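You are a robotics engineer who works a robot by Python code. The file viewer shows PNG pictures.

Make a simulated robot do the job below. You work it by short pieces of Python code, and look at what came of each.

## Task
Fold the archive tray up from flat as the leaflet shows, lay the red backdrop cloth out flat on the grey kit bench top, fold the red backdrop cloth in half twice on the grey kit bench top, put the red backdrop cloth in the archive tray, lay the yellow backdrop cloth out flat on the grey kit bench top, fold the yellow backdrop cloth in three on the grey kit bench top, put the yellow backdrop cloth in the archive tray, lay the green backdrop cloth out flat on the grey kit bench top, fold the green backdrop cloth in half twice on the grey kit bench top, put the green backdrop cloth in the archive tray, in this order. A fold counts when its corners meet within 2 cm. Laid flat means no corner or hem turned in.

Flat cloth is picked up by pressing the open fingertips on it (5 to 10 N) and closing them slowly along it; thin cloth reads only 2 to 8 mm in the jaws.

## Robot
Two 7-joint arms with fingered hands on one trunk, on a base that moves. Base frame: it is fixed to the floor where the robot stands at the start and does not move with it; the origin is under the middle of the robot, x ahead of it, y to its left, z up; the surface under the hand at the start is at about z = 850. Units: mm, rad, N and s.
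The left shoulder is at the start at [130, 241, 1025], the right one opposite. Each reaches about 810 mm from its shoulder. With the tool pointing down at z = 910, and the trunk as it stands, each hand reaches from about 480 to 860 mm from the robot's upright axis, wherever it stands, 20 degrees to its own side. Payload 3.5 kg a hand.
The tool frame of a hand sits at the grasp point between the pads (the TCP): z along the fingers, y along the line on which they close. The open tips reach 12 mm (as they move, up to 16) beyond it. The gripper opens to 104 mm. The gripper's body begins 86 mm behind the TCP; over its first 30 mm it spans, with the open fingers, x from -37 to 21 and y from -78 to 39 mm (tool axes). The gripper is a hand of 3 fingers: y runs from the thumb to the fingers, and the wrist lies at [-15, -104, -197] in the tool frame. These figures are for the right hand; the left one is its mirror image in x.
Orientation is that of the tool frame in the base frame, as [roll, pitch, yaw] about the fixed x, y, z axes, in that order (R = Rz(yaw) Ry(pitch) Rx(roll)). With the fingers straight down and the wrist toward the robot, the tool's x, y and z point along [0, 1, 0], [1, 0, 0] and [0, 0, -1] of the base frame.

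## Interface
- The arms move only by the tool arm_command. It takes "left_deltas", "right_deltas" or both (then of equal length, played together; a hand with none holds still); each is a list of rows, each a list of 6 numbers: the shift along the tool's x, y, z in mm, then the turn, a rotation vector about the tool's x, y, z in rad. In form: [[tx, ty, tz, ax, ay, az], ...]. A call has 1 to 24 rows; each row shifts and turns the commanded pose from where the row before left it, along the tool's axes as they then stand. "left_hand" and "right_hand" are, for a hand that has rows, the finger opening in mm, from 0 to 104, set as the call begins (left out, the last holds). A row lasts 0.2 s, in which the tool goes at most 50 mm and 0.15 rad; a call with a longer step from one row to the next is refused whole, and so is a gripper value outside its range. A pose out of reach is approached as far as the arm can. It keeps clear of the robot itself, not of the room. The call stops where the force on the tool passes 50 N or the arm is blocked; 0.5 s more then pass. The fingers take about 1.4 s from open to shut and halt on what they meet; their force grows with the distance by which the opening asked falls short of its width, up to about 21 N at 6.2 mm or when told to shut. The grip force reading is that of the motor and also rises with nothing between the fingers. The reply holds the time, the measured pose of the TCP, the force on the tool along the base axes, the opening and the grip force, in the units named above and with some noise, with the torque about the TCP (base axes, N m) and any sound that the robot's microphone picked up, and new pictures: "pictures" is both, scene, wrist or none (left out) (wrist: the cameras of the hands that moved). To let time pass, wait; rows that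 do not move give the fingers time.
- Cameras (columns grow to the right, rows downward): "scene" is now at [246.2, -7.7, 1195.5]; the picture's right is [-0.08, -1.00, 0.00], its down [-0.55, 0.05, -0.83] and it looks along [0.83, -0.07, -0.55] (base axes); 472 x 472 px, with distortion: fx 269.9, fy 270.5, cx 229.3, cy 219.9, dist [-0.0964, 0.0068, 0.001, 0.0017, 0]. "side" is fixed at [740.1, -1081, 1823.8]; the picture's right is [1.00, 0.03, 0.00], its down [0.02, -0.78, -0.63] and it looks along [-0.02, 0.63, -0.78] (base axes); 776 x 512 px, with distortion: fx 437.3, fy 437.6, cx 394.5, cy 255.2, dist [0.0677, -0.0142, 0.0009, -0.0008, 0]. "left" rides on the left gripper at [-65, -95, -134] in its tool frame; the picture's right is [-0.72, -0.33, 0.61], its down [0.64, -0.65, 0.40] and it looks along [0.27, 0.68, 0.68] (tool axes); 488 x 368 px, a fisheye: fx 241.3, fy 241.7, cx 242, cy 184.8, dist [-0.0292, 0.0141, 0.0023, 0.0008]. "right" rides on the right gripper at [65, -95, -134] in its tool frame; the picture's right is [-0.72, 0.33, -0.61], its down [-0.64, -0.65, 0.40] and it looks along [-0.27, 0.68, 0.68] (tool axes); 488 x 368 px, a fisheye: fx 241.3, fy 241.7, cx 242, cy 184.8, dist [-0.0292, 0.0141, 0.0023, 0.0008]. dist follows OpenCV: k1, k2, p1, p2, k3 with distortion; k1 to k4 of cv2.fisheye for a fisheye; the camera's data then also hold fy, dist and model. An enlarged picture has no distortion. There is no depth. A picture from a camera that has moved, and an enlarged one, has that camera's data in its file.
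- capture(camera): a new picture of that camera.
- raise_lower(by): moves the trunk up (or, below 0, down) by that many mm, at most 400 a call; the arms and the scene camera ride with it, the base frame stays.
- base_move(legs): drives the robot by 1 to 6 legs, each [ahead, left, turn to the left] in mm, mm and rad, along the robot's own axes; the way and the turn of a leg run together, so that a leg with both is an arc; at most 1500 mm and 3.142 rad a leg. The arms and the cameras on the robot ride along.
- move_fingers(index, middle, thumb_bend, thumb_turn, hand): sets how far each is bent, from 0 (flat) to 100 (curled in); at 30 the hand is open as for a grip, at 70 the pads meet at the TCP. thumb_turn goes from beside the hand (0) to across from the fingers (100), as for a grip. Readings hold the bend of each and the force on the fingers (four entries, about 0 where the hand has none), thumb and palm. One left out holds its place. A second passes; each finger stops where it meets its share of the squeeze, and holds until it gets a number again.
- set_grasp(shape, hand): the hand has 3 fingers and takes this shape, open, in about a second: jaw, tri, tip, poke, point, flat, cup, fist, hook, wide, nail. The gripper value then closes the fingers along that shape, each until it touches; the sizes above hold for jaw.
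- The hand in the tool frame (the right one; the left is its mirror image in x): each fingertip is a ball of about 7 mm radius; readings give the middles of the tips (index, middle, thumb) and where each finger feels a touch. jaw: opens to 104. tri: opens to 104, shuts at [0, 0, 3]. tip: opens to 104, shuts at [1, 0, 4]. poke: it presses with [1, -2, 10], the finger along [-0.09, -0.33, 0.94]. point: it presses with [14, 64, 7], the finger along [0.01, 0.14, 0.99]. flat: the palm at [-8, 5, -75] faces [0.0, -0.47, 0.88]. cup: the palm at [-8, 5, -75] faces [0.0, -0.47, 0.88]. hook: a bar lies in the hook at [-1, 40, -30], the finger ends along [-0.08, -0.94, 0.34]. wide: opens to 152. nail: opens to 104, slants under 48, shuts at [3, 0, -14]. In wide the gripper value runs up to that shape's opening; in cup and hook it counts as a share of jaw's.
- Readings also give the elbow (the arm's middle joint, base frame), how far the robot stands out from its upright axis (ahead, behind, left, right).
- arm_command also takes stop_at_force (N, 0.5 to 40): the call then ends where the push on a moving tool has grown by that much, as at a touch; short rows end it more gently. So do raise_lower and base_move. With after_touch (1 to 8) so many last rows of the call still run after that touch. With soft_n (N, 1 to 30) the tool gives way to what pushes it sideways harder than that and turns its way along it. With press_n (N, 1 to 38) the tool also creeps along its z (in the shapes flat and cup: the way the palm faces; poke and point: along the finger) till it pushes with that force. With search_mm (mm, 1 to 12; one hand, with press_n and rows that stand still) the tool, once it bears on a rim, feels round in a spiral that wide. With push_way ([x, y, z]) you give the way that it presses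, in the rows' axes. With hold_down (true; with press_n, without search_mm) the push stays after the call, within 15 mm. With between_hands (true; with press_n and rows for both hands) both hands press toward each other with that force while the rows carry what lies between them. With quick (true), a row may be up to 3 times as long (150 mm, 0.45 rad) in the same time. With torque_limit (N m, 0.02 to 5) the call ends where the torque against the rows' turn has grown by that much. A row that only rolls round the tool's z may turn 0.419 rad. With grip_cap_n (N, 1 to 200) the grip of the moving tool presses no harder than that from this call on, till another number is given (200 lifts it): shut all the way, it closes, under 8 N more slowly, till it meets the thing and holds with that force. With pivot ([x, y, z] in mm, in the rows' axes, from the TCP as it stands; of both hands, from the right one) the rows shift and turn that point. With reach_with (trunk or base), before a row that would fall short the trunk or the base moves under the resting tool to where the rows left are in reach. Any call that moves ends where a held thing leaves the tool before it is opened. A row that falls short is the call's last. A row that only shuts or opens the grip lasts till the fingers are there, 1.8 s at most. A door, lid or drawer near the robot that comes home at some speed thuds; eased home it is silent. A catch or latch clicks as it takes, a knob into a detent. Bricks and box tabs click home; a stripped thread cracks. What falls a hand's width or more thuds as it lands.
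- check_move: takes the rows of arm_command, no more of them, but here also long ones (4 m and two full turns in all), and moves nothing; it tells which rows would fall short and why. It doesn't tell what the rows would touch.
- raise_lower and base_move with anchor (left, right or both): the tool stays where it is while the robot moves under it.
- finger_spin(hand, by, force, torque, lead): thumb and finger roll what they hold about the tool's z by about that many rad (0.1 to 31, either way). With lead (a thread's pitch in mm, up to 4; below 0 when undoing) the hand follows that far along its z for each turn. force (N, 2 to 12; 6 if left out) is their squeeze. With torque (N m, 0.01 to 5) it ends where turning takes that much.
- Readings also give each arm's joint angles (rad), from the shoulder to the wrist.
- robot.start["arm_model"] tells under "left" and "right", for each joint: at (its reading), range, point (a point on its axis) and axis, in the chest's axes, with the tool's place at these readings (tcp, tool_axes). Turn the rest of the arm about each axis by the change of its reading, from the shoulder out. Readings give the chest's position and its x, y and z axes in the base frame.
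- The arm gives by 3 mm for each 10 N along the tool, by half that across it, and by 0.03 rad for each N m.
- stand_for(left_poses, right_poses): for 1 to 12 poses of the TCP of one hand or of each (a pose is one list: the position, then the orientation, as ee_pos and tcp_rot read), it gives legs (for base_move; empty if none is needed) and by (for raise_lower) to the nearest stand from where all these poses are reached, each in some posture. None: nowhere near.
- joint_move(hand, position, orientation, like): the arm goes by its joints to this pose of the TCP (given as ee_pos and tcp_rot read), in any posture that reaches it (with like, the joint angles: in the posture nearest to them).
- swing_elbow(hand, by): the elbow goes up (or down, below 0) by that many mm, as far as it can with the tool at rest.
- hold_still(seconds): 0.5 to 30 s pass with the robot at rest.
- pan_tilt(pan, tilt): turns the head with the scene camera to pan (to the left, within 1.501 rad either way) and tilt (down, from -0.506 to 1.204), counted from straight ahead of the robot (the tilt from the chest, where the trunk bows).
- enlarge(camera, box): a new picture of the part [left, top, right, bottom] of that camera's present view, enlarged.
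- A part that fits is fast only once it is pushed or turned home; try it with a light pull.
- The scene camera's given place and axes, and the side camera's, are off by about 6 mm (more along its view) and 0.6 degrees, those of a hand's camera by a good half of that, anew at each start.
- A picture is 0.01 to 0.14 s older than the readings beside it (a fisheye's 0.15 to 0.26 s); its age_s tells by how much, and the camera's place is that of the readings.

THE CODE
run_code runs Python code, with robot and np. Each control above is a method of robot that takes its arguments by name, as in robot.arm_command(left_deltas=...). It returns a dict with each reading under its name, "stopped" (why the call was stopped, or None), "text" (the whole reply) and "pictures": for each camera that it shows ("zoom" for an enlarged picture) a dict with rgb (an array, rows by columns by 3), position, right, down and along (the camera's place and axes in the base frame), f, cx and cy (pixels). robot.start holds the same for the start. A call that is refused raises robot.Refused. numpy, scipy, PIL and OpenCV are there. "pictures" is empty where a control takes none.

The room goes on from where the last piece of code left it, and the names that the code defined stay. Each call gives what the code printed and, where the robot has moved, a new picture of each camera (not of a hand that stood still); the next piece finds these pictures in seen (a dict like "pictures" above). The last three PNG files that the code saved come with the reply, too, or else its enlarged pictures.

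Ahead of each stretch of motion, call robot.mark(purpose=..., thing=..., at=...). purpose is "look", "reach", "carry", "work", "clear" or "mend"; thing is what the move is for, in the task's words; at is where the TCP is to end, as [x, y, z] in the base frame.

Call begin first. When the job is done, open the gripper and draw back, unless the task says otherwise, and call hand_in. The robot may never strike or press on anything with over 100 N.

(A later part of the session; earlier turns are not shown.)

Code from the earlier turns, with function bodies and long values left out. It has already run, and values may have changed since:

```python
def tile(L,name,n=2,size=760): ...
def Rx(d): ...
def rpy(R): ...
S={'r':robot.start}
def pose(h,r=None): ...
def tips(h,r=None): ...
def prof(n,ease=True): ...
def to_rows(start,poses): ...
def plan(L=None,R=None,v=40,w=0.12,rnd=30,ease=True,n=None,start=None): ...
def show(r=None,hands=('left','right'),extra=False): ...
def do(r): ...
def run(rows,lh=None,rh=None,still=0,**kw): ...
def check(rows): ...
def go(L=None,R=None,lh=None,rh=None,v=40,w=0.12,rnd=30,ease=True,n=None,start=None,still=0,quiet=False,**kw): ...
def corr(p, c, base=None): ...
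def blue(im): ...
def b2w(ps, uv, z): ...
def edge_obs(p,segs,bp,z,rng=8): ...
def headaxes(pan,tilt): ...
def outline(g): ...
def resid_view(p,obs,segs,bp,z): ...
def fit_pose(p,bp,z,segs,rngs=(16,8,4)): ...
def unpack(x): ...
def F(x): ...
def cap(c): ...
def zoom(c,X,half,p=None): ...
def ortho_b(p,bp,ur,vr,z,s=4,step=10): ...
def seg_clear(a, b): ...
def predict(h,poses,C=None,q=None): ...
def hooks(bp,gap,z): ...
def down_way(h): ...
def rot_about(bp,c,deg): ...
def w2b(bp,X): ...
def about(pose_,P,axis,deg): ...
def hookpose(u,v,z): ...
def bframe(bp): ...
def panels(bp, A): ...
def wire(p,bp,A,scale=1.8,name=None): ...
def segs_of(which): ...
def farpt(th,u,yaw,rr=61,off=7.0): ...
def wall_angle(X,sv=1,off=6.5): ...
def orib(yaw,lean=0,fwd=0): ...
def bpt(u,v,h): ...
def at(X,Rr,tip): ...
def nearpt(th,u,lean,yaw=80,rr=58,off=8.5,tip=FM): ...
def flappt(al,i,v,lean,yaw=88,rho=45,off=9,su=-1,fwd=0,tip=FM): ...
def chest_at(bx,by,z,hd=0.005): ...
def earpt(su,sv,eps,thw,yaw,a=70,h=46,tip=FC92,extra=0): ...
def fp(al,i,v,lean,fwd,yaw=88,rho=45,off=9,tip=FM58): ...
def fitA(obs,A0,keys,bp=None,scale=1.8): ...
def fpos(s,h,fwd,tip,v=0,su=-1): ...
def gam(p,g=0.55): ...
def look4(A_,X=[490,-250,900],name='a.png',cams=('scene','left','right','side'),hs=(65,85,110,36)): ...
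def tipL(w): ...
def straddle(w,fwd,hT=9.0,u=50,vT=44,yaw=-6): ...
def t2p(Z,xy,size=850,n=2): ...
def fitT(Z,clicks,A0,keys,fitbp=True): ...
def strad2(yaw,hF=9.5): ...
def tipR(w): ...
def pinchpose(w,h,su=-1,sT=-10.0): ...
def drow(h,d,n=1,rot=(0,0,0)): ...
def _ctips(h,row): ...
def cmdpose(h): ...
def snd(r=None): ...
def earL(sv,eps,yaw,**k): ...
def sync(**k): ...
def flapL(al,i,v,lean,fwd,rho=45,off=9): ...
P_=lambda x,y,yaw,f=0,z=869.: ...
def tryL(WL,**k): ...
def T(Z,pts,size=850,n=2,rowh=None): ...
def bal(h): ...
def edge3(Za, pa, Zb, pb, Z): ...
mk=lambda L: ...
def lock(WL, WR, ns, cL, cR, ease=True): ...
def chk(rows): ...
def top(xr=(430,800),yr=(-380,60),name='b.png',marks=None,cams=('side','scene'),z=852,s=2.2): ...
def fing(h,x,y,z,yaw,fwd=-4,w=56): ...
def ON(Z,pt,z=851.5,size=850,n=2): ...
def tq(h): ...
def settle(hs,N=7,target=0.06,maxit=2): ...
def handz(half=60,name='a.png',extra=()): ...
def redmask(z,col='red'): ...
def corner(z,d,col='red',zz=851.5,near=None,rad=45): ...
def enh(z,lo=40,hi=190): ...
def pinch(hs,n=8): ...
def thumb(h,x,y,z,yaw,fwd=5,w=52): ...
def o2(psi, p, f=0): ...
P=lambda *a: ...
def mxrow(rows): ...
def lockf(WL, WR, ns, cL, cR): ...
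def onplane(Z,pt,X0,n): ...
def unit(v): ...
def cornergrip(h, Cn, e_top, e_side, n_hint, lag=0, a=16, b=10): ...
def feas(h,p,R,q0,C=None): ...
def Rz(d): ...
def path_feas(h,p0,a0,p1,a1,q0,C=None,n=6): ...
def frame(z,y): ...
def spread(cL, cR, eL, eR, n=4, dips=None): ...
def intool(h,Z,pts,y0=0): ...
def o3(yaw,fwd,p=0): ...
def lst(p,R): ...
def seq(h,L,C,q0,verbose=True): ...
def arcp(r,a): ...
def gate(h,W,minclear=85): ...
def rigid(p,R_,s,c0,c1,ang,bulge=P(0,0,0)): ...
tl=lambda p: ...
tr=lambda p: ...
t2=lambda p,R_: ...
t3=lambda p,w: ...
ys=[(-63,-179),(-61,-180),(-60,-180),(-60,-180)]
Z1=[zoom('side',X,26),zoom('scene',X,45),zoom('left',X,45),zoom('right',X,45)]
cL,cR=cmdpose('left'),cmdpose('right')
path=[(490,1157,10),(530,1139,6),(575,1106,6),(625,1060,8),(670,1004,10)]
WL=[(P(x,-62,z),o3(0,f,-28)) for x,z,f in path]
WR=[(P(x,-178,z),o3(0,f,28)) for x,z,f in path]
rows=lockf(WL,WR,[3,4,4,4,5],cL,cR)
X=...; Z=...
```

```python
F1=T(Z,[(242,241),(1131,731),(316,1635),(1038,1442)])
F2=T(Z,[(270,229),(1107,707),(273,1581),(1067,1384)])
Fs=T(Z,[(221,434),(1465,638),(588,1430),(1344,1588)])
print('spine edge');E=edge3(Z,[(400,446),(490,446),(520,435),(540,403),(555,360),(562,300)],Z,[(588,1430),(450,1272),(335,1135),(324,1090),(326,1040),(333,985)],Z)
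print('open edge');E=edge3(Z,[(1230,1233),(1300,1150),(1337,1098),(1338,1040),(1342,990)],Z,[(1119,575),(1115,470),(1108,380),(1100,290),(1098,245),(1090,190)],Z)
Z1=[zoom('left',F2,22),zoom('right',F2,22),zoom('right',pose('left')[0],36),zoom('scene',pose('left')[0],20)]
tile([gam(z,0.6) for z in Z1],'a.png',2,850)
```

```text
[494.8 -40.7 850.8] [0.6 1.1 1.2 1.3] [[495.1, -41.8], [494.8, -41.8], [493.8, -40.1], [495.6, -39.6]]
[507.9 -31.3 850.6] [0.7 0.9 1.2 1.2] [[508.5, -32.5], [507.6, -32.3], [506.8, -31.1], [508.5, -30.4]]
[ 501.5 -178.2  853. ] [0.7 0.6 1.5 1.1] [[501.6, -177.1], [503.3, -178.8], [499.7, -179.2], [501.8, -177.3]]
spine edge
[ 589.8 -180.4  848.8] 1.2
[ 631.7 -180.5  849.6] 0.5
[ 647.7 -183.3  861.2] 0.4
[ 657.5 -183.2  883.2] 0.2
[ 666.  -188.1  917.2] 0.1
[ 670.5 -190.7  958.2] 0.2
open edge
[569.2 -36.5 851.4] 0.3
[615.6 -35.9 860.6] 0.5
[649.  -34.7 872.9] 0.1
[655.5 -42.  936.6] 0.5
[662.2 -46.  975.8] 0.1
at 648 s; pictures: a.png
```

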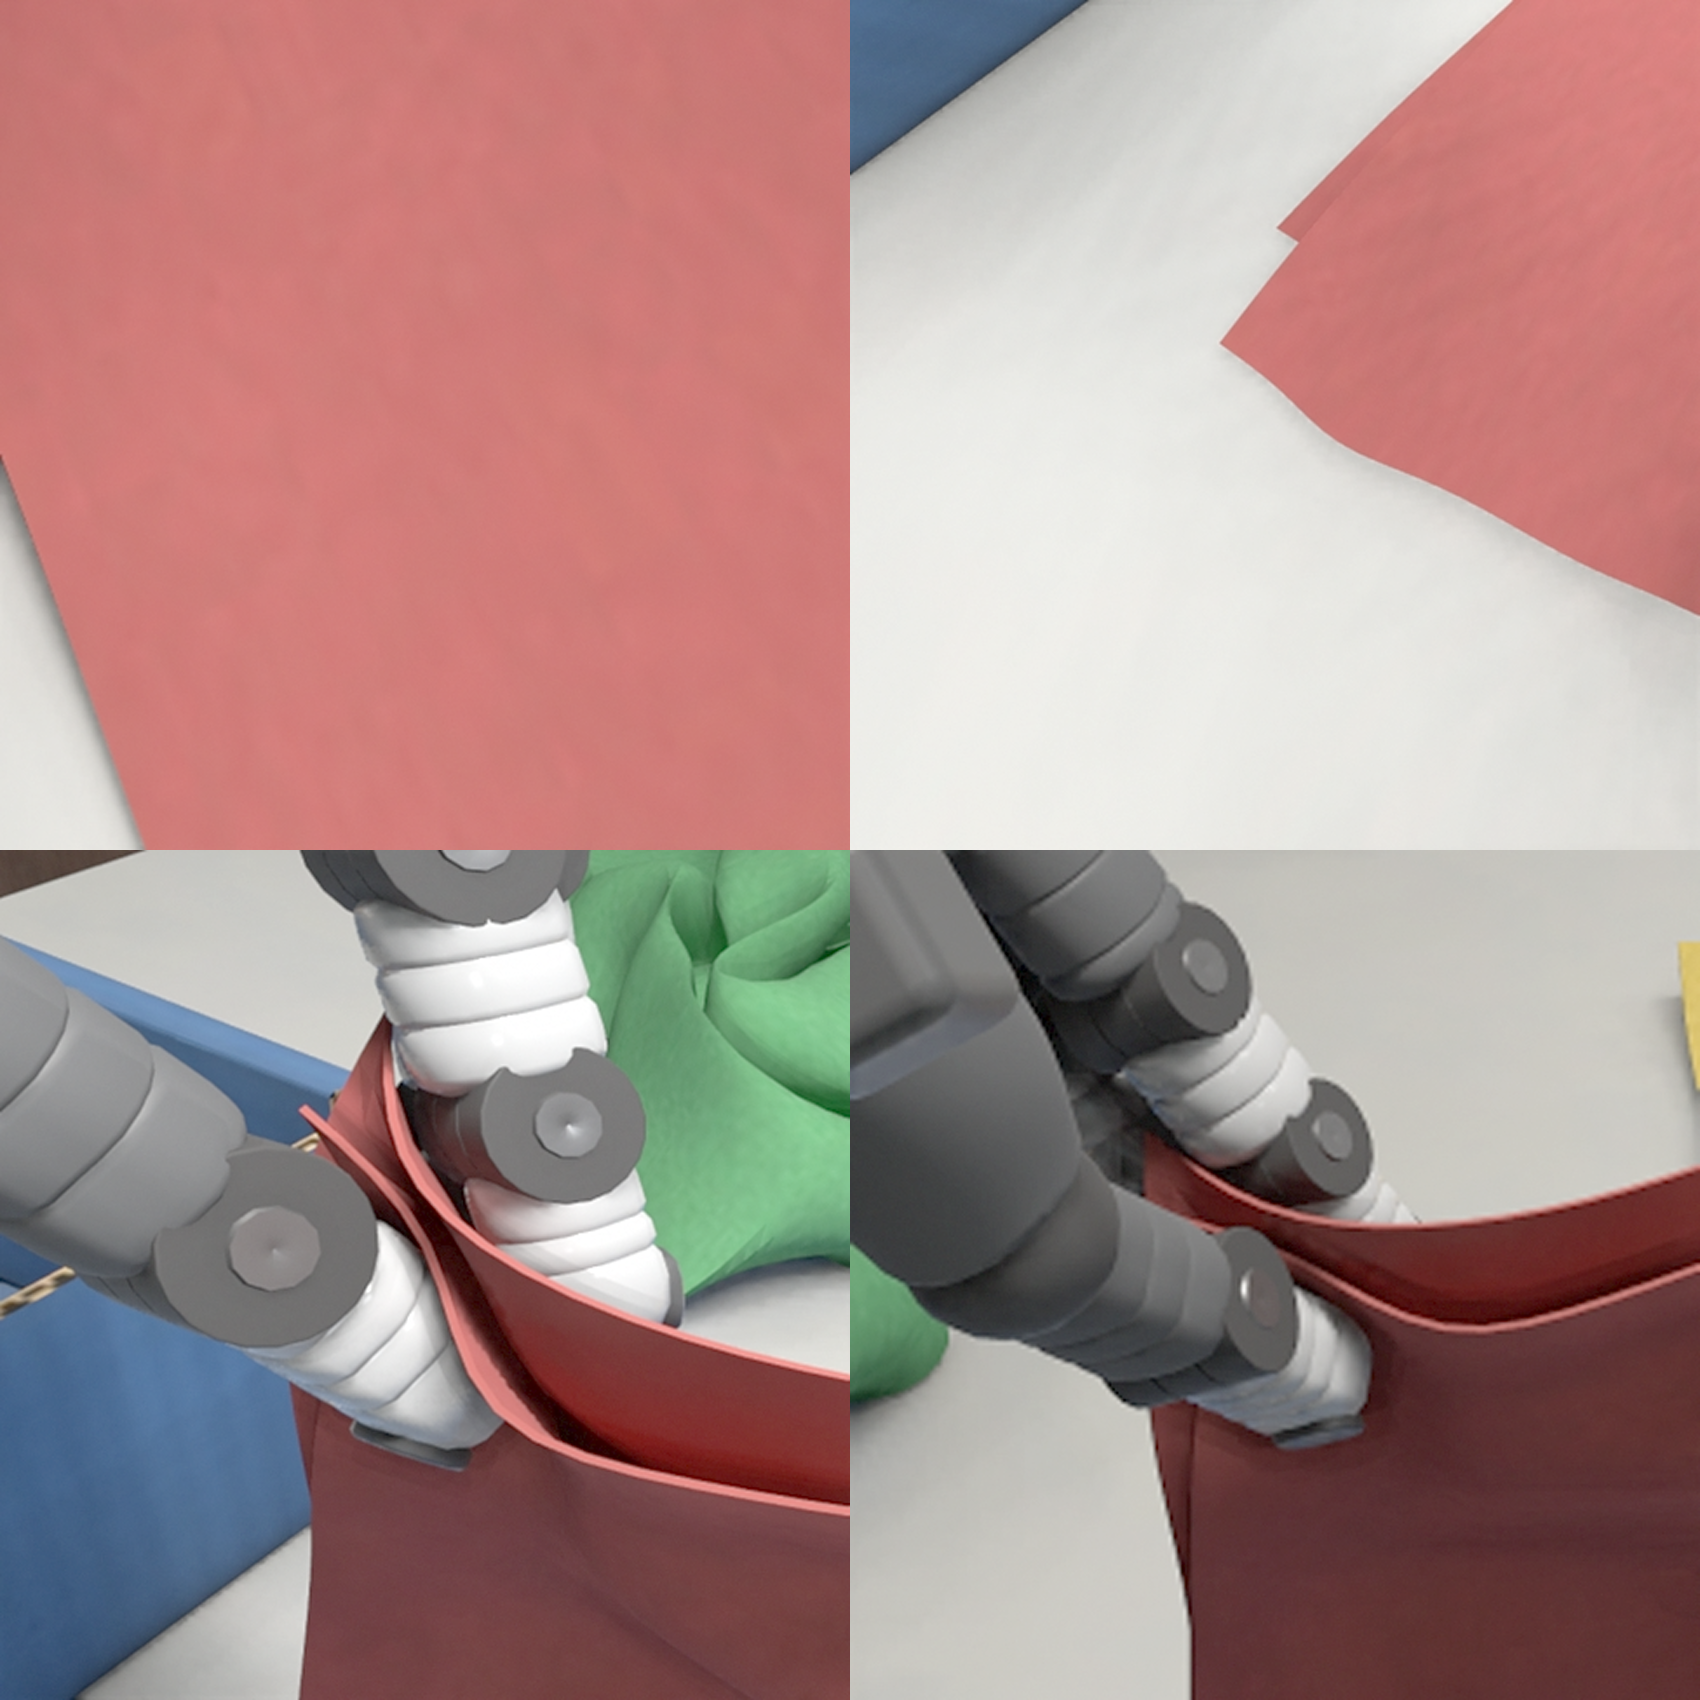

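```python
intool('left',Z1,[(303,1108)],y0=-4);intool('left',Z1,[(385,1020),(1145,1130)],y0=1)
cL,cR=cmdpose('left'),cmdpose('right')
path=[(8,146,14,-60),(45,114,24,-57),(80,80,34,-55)]
WL=[(P(655-dx,y,851+dz),o3(0,f,-28)) for dx,dz,f,y in path];WR=[(P(655-dx,y-114,851+dz),o3(0,f,28)) for dx,dz,f,y in path]
rows=lockf(WL,WR,[3,4,4],cL,cR)
gate('left',WL)
if gate('right',WR) and chk(rows):
    robot.mark(purpose='work',thing='red backdrop cloth',at=[523,-54,871])
    run(rows,still=2);show(S['r'])
    X=P(580,-110,880)
    Z=[zoom('side',X,40),zoom('scene',X,65),zoom('left',P(560,-110,860),110),zoom('right',P(560,-110,860),110)]
    tile([gam(z,0.6) for z in Z],'a.png',2,850)
```

```text
left (303, 1108) [ -2.3  -4.  -22.7]
left (385, 1020) [-12.3   1.  -27.6]
left (1145, 1130) [ -3.8   1.  -29.6]
left [(0.0, 0.0, 0.78, 2.0, 425.0), (0.0, 0.0, 0.83, 2.0, 424.0), (0.0, 0.0, 0.8, 2.0, 424.0)]
right [(0.0, 0.0, 0.87, 2.0, 203.0), (0.0, 0.0, 0.89, 4.0, 215.0), (0.0, 0.0, 0.81, 4.0, 228.0)]
11 rows [(np.float64(13.4), np.float64(0.048)), (np.float64(13.4), np.float64(0.048))] every row is in reach
left fingertips at the last pose, as now bent (base frame): [[577.0, -64.0, 932.0], [582.0, -48.0, 924.0], [569.0, -56.0, 922.0]]
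right fingertips at the last pose, as now bent (base frame): [[580.0, -164.0, 931.0], [584.0, -176.0, 925.0], [571.0, -168.0, 922.0]]
t 650.3 stopped: None base [-9.4, -117.3, 0.005]
  left [573.2 -54.9 929.6] z [ 0.5 -0.5 -0.7] y [0.8 0.  0.6] F [0.1, -0.4, -0.2] w 0.0 g 12.6 ff [0.0, 0.1, 0.0, 0.0, 0.1, 0.0]
  right [ 575.  -170.6  930.3] z [ 0.5  0.5 -0.7] y [ 0.8 -0.   0.6] F [0.4, -0.2, -0.1] w 0.1 g 12.6 ff [0.0, 0.0, 0.0, 0.0, 0.0, 0.1]
   left_mean force : [-0.07, 0.18, 0.18]
   right_mean force : [0.06, 0.0, 0.09]
   left joints allow a turn about the tool's z of : [5.585, -1.222]
   right joints allow a turn about the tool's z of : [3.142, -5.585]
   stops so far : 1, the hardest at 67 N
at 650 s; pictures: scene, right, left, side, a.png
```

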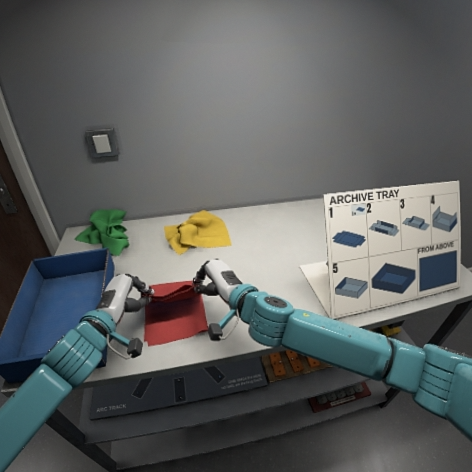

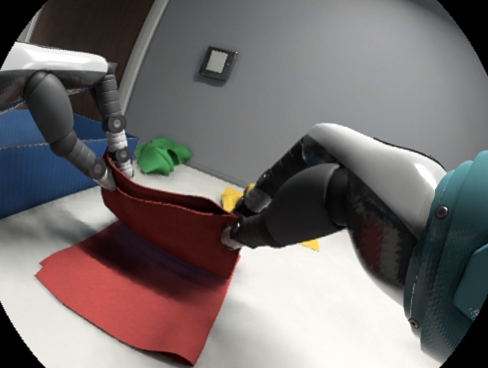

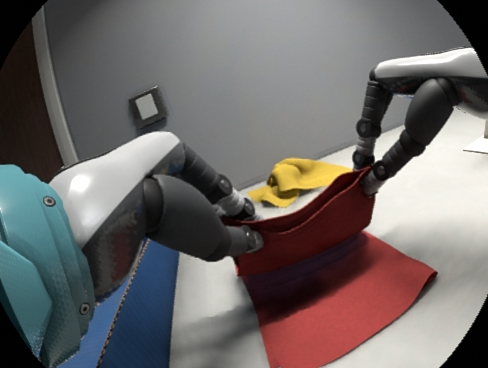

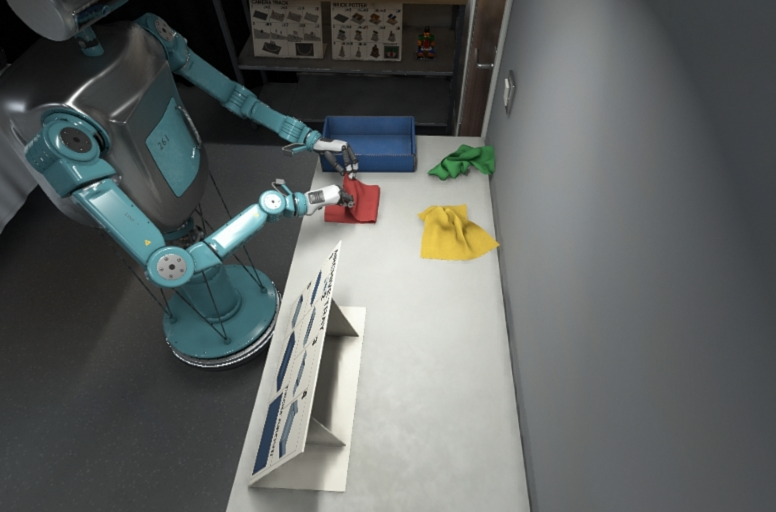

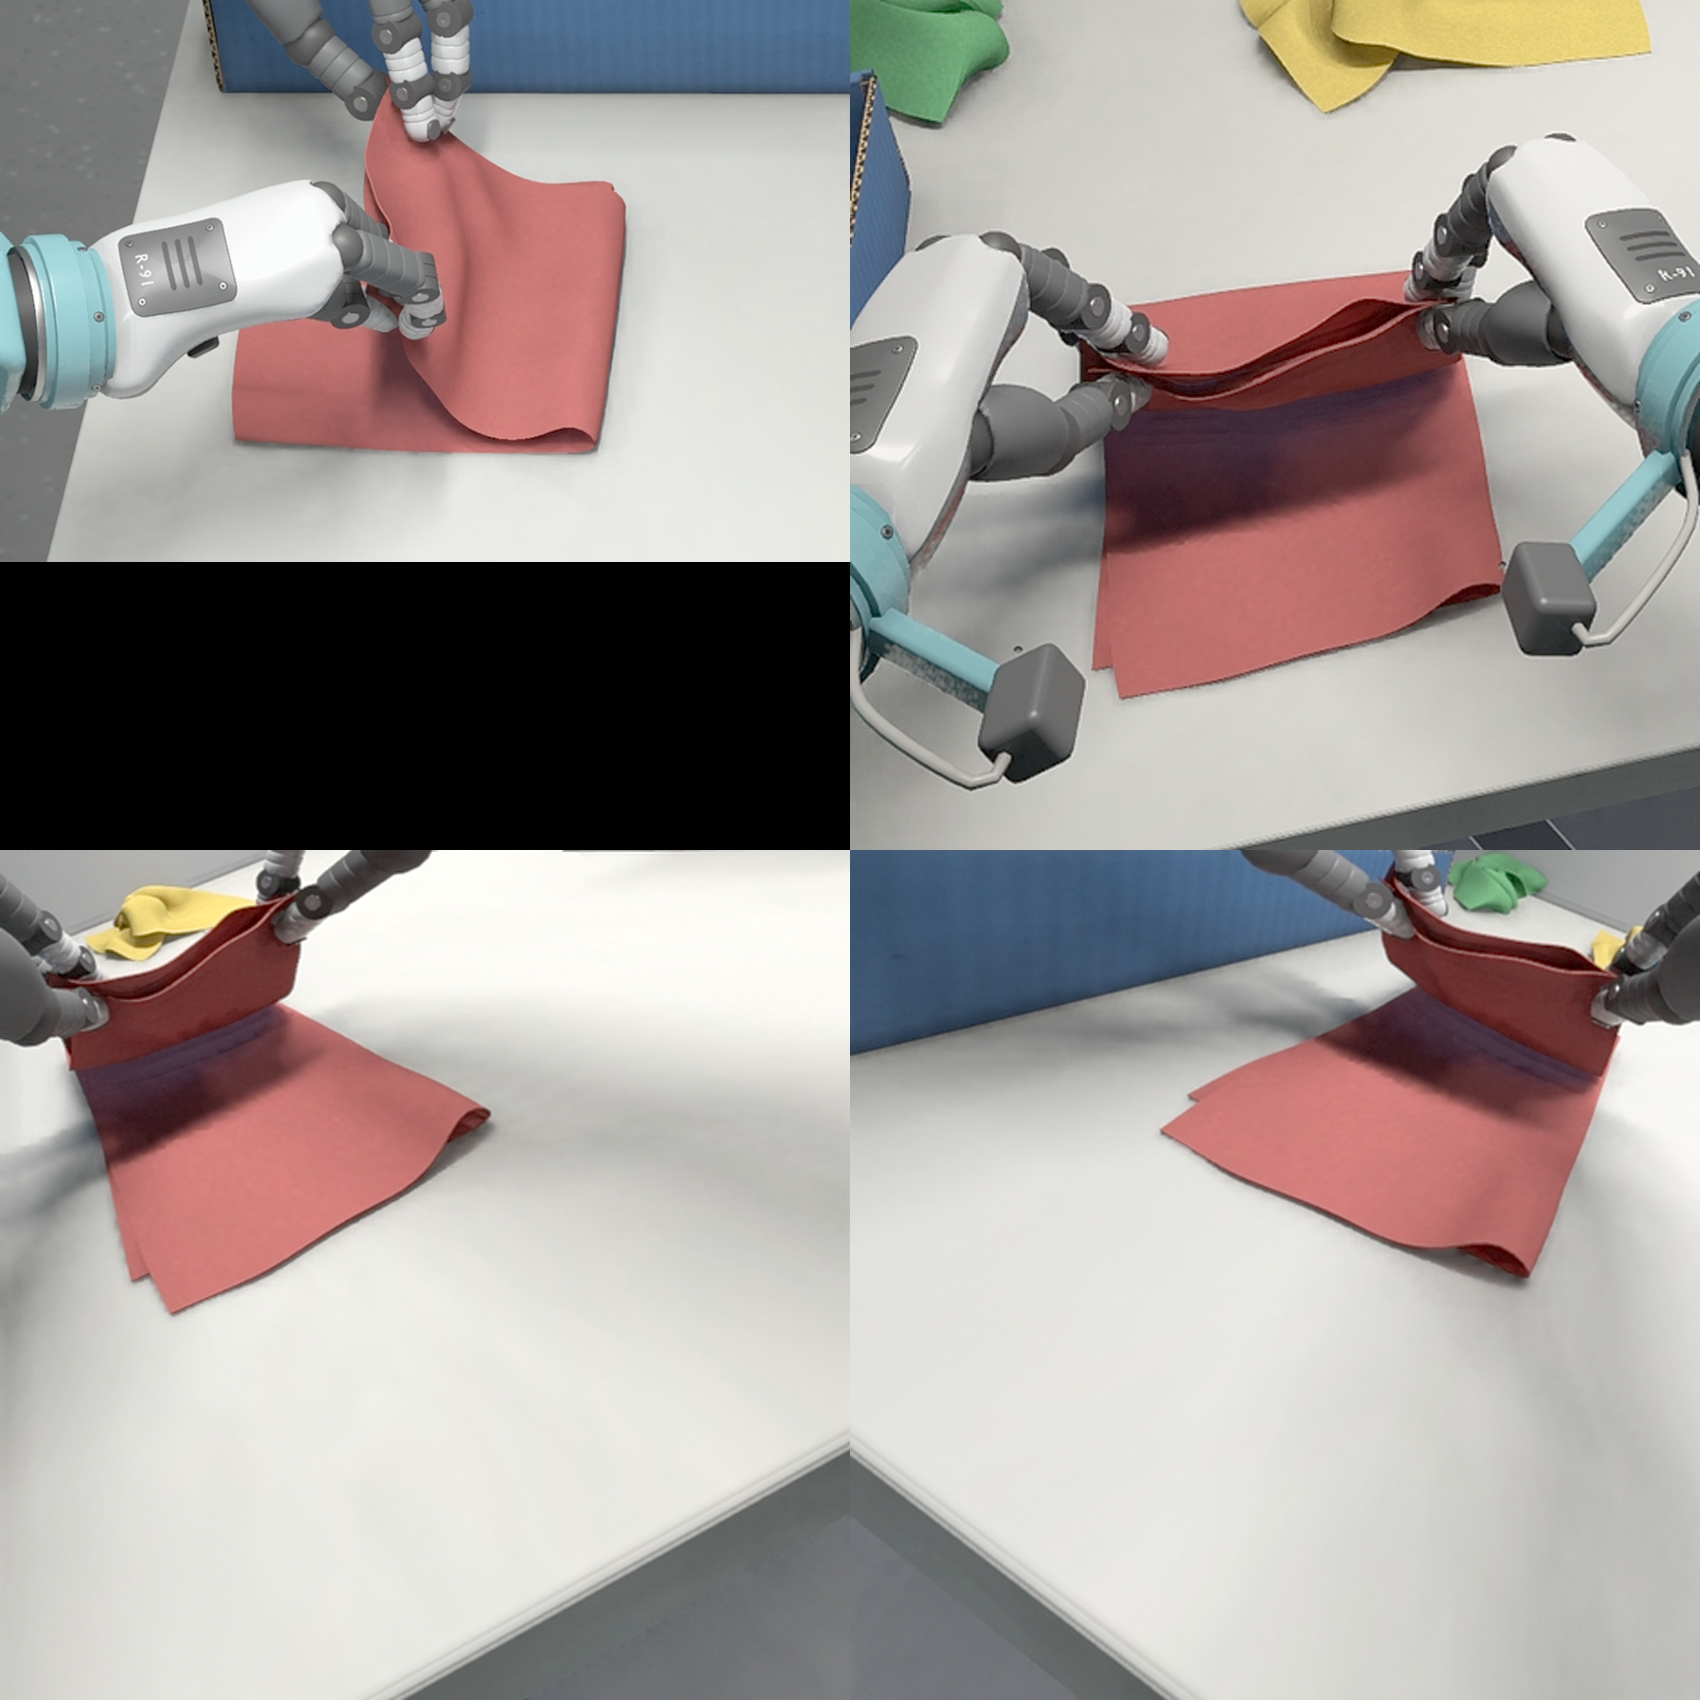

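```python
import inspect
show(S['r'],extra=True)
c=P(520,-100,860)
Z=[zoom('side',P(570,-105,870),60),zoom('scene',P(520,-105,870),80),zoom('left',P(510,-90,855),130),zoom('right',P(510,-120,855),130)]
tile([gam(z,0.8) for z in Z],'a.png',2,850)
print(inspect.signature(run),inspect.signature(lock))
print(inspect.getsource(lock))
```

```text
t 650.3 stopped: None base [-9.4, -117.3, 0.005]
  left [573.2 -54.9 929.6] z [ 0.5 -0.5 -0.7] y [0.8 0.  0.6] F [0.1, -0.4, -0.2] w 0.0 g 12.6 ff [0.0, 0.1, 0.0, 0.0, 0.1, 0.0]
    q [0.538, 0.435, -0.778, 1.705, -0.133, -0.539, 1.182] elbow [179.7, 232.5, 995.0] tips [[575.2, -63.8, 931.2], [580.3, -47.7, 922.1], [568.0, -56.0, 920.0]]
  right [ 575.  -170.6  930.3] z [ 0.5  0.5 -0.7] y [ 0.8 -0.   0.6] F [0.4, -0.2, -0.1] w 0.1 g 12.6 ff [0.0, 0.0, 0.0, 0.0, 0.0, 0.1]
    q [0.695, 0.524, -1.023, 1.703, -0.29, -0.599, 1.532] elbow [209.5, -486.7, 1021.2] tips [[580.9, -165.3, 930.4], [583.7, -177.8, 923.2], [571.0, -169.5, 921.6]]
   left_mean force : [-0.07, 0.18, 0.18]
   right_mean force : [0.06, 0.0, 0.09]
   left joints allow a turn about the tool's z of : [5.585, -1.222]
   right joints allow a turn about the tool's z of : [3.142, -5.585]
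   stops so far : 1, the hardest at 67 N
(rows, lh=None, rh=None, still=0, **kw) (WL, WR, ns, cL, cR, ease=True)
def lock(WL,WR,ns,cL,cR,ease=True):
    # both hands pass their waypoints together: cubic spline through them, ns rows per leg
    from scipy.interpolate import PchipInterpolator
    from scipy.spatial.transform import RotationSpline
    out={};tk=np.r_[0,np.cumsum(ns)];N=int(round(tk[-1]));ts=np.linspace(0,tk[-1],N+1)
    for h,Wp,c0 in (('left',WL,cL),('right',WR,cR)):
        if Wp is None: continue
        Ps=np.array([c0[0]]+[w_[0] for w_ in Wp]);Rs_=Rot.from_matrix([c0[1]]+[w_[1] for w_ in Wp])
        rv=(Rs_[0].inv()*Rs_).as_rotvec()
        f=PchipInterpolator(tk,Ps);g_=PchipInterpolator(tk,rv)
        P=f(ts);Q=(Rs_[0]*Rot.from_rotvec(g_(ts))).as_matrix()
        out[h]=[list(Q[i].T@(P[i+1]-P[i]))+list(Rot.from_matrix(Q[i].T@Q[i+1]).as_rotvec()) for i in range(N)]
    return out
at 650 s; pictures: a.png
```

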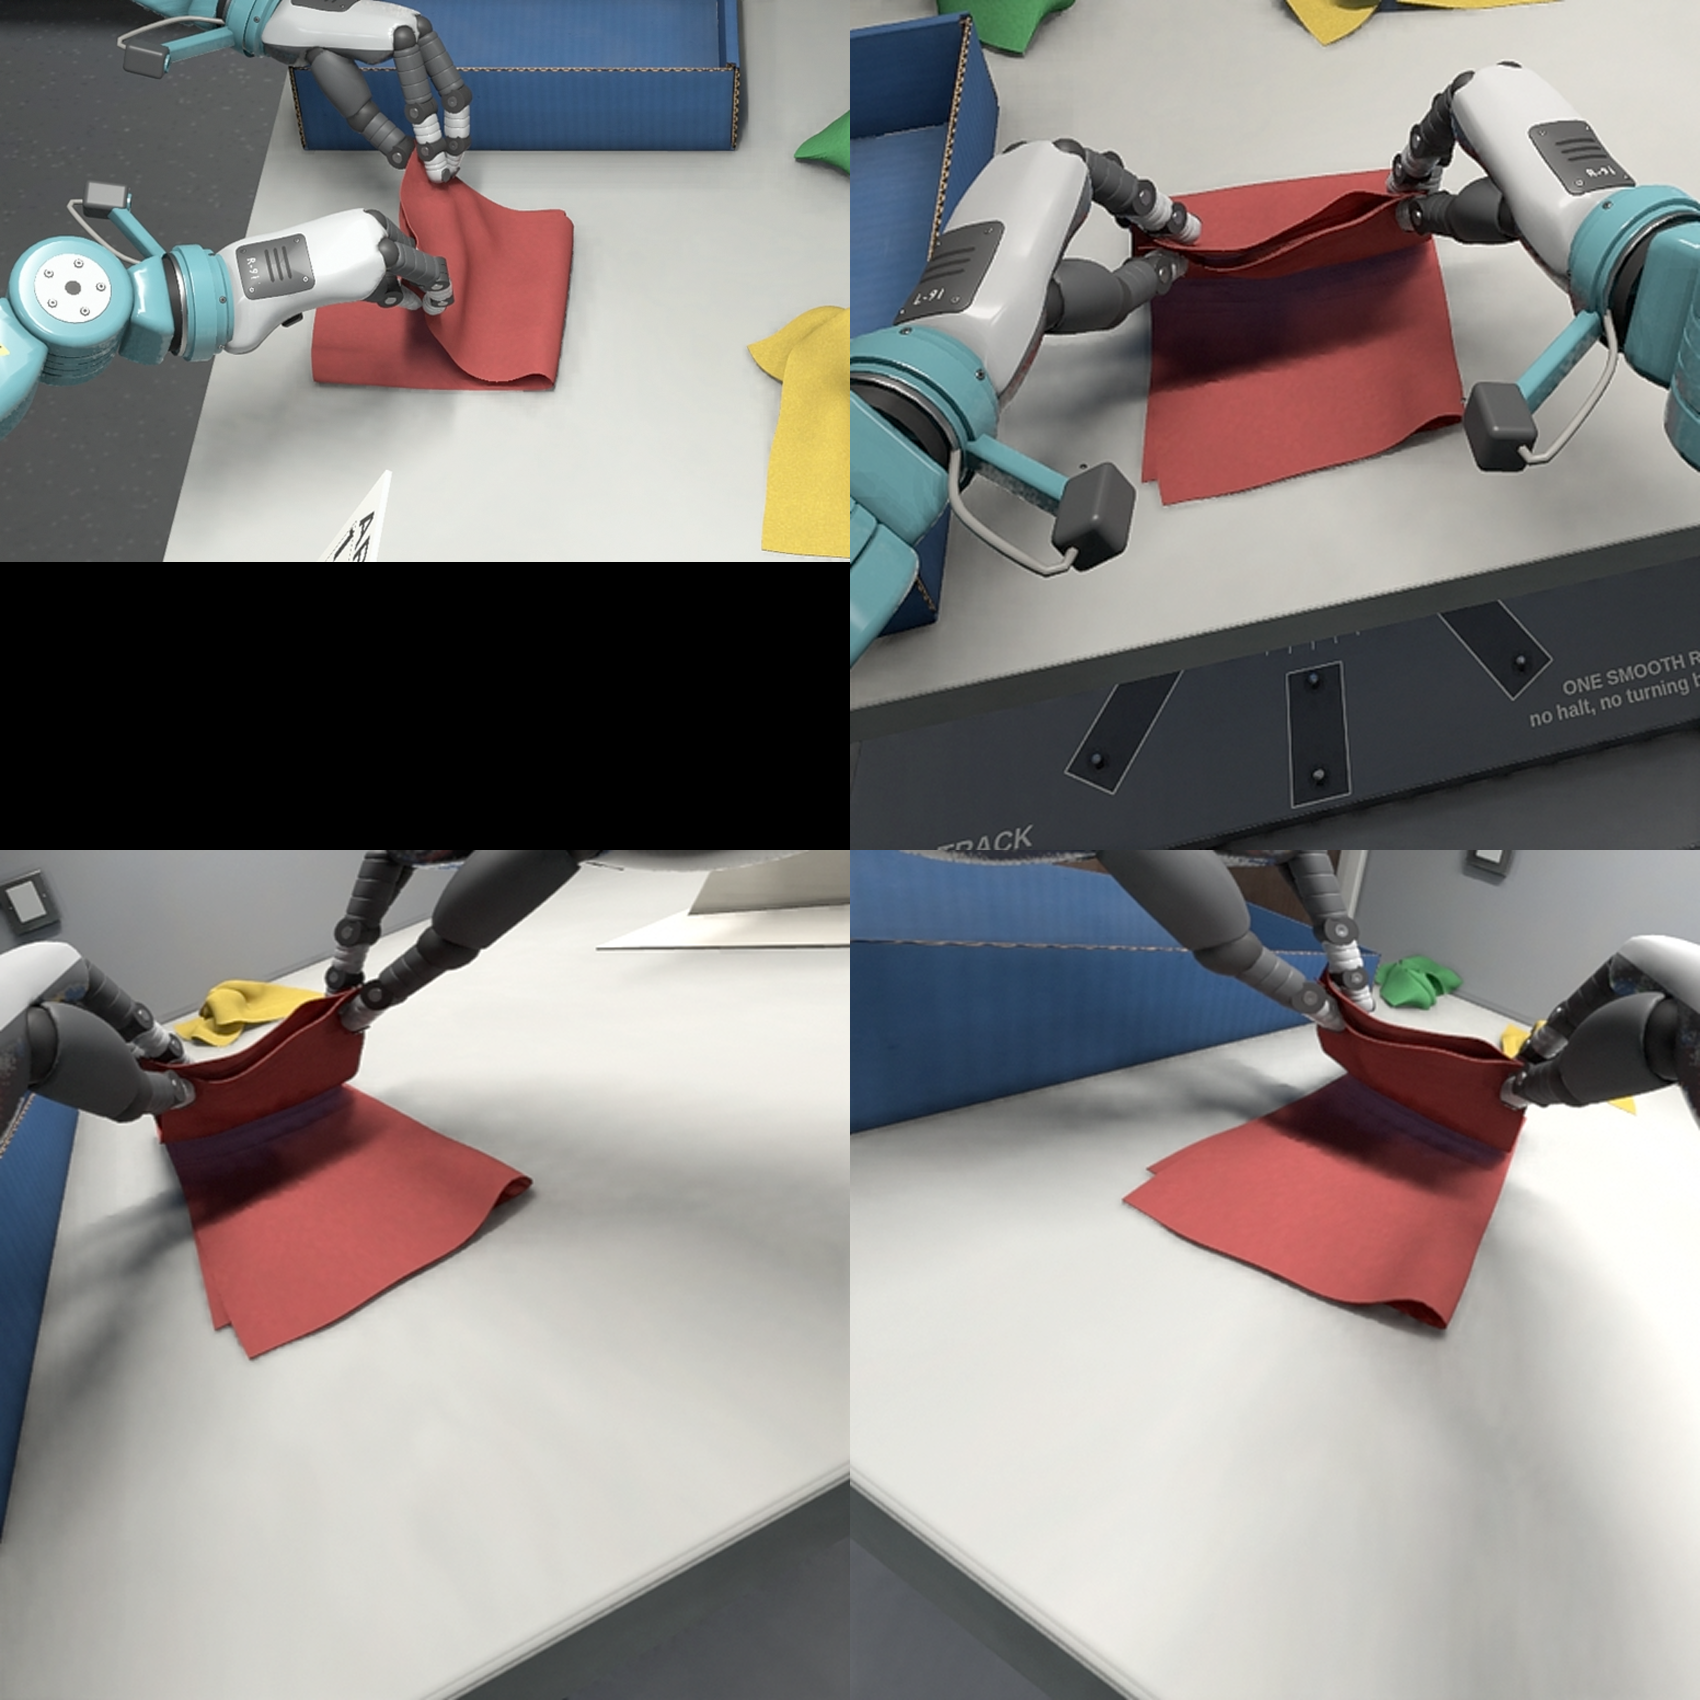

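```python
F1=T(Z,[(1163,504),(250,1358),(1122,1200)])
F2=T(Z,[(1142,481),(214,1329),(1146,1169)])
Fs=T(Z,[(315,381),(1461,420),(533,1184),(1447,1327)])
ON(Z,(553,390),852);ON(Z,(573,225),856);ON(Z,(566,210),854)
cL=cmdpose('left');cR=cmdpose('right');print(cL[0],cR[0])
Z2=[zoom('left',pose('left')[0],40),zoom('right',pose('left')[0],40),zoom('scene',pose('left')[0],30),zoom('side',pose('left')[0],22)]
tile([gam(z,0.6) for z in Z2],'a.png',2,850)
```

```text
[494.8 -40.7 851.5] [0.9 1.  0.9] [[494.8, -41.5], [494.3, -39.9], [496.1, -39.6]]
[507.9 -31.1 851.7] [1.3 1.3 0.9] [[508.1, -32.3], [507.7, -29.9], [509.5, -29.7]]
[ 503.3 -177.9  852.1] [0.2 1.2 0.9 1.9] [[502.8, -176.9], [503.7, -176.8], [502.9, -178.3], [505.5, -179.3]]
[ 657.  -181.7  852. ]
[662.7 -31.3 856. ]
[656.9 -14.1 854. ]
[574.7 -55.1 931.2] [ 574.8 -169.1  931.2]
at 650 s; pictures: scene, side, a.png
```

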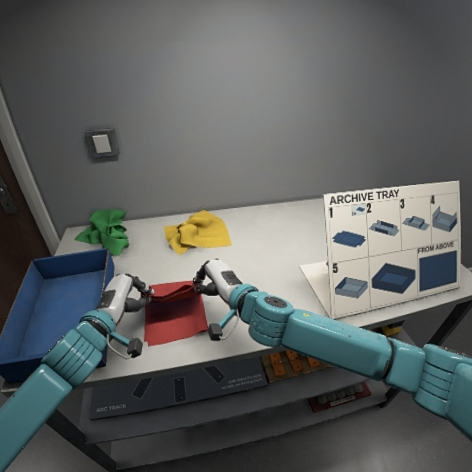

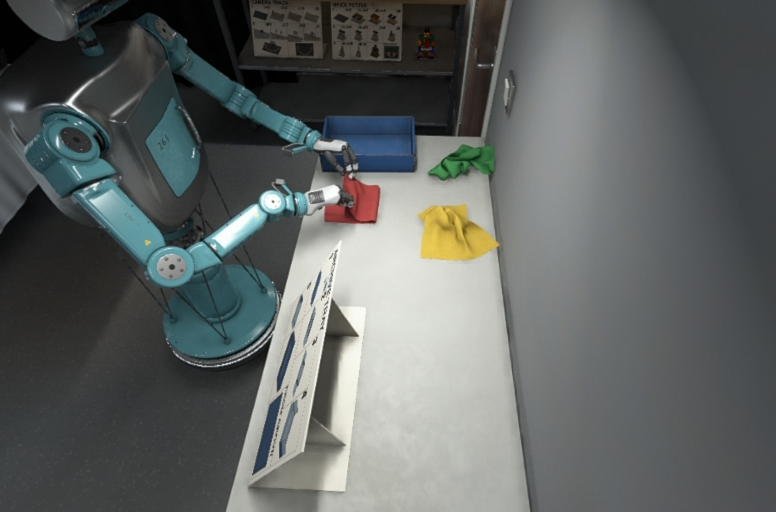

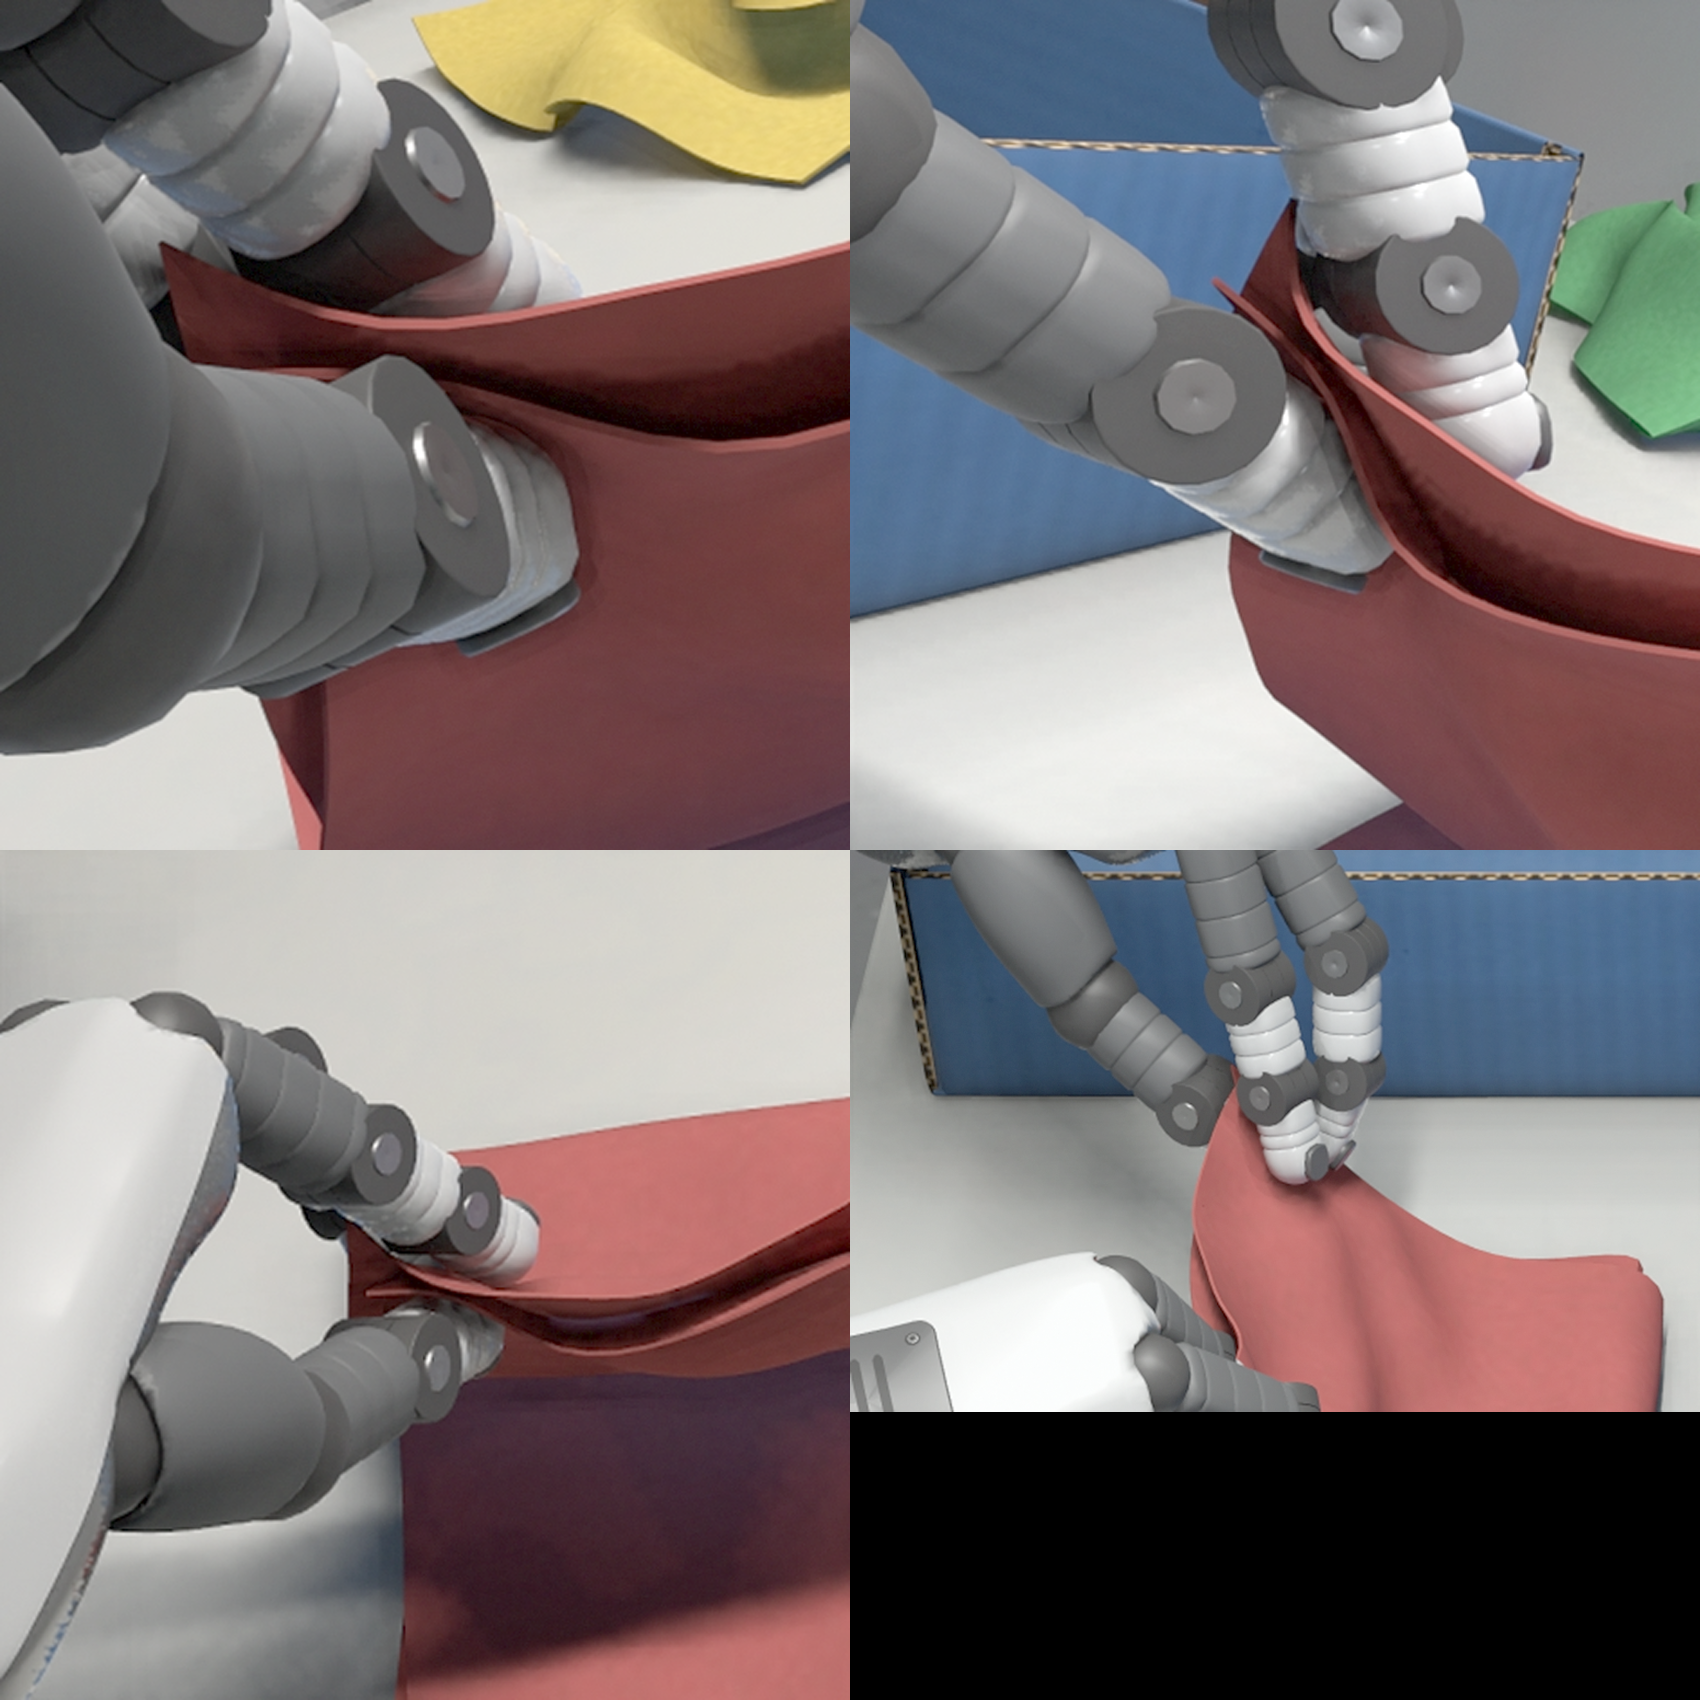

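```python
N1=T(Z2,[(1214,279),(367,1293)])
N2=T(Z2,[(161,243),(1291,200),(1234,1068)])
p,R=pose('left')
print(R.T@(N1-p),R.T@(N2-p))
R2=o3(0,34,0)
print(R2.T@(N1-p),R2.T@(N2-p))
Z3=[zoom('left',pose('right')[0],40),zoom('right',pose('right')[0],40),zoom('scene',pose('right')[0],30),zoom('side',pose('right')[0],22)]
tile([gam(z,0.6) for z in Z3],'a.png',2,850)
```

```text
[560.5 -46.8 944.9] [1.1 1.1] [[818.6, 173.9], [643.4, -27.7]]
[566.  -47.3 950.4] [5.2 3.9 6.3] [[881.9, -29.0], [912.6, 233.6], [544.9, 59.8]]
[ -2.2  -2.  -21.2] [ -3.4   5.7 -22.4]
[  8.1  -2.  -19.8] [  7.6   5.7 -21.3]
at 650 s; pictures: a.png
```

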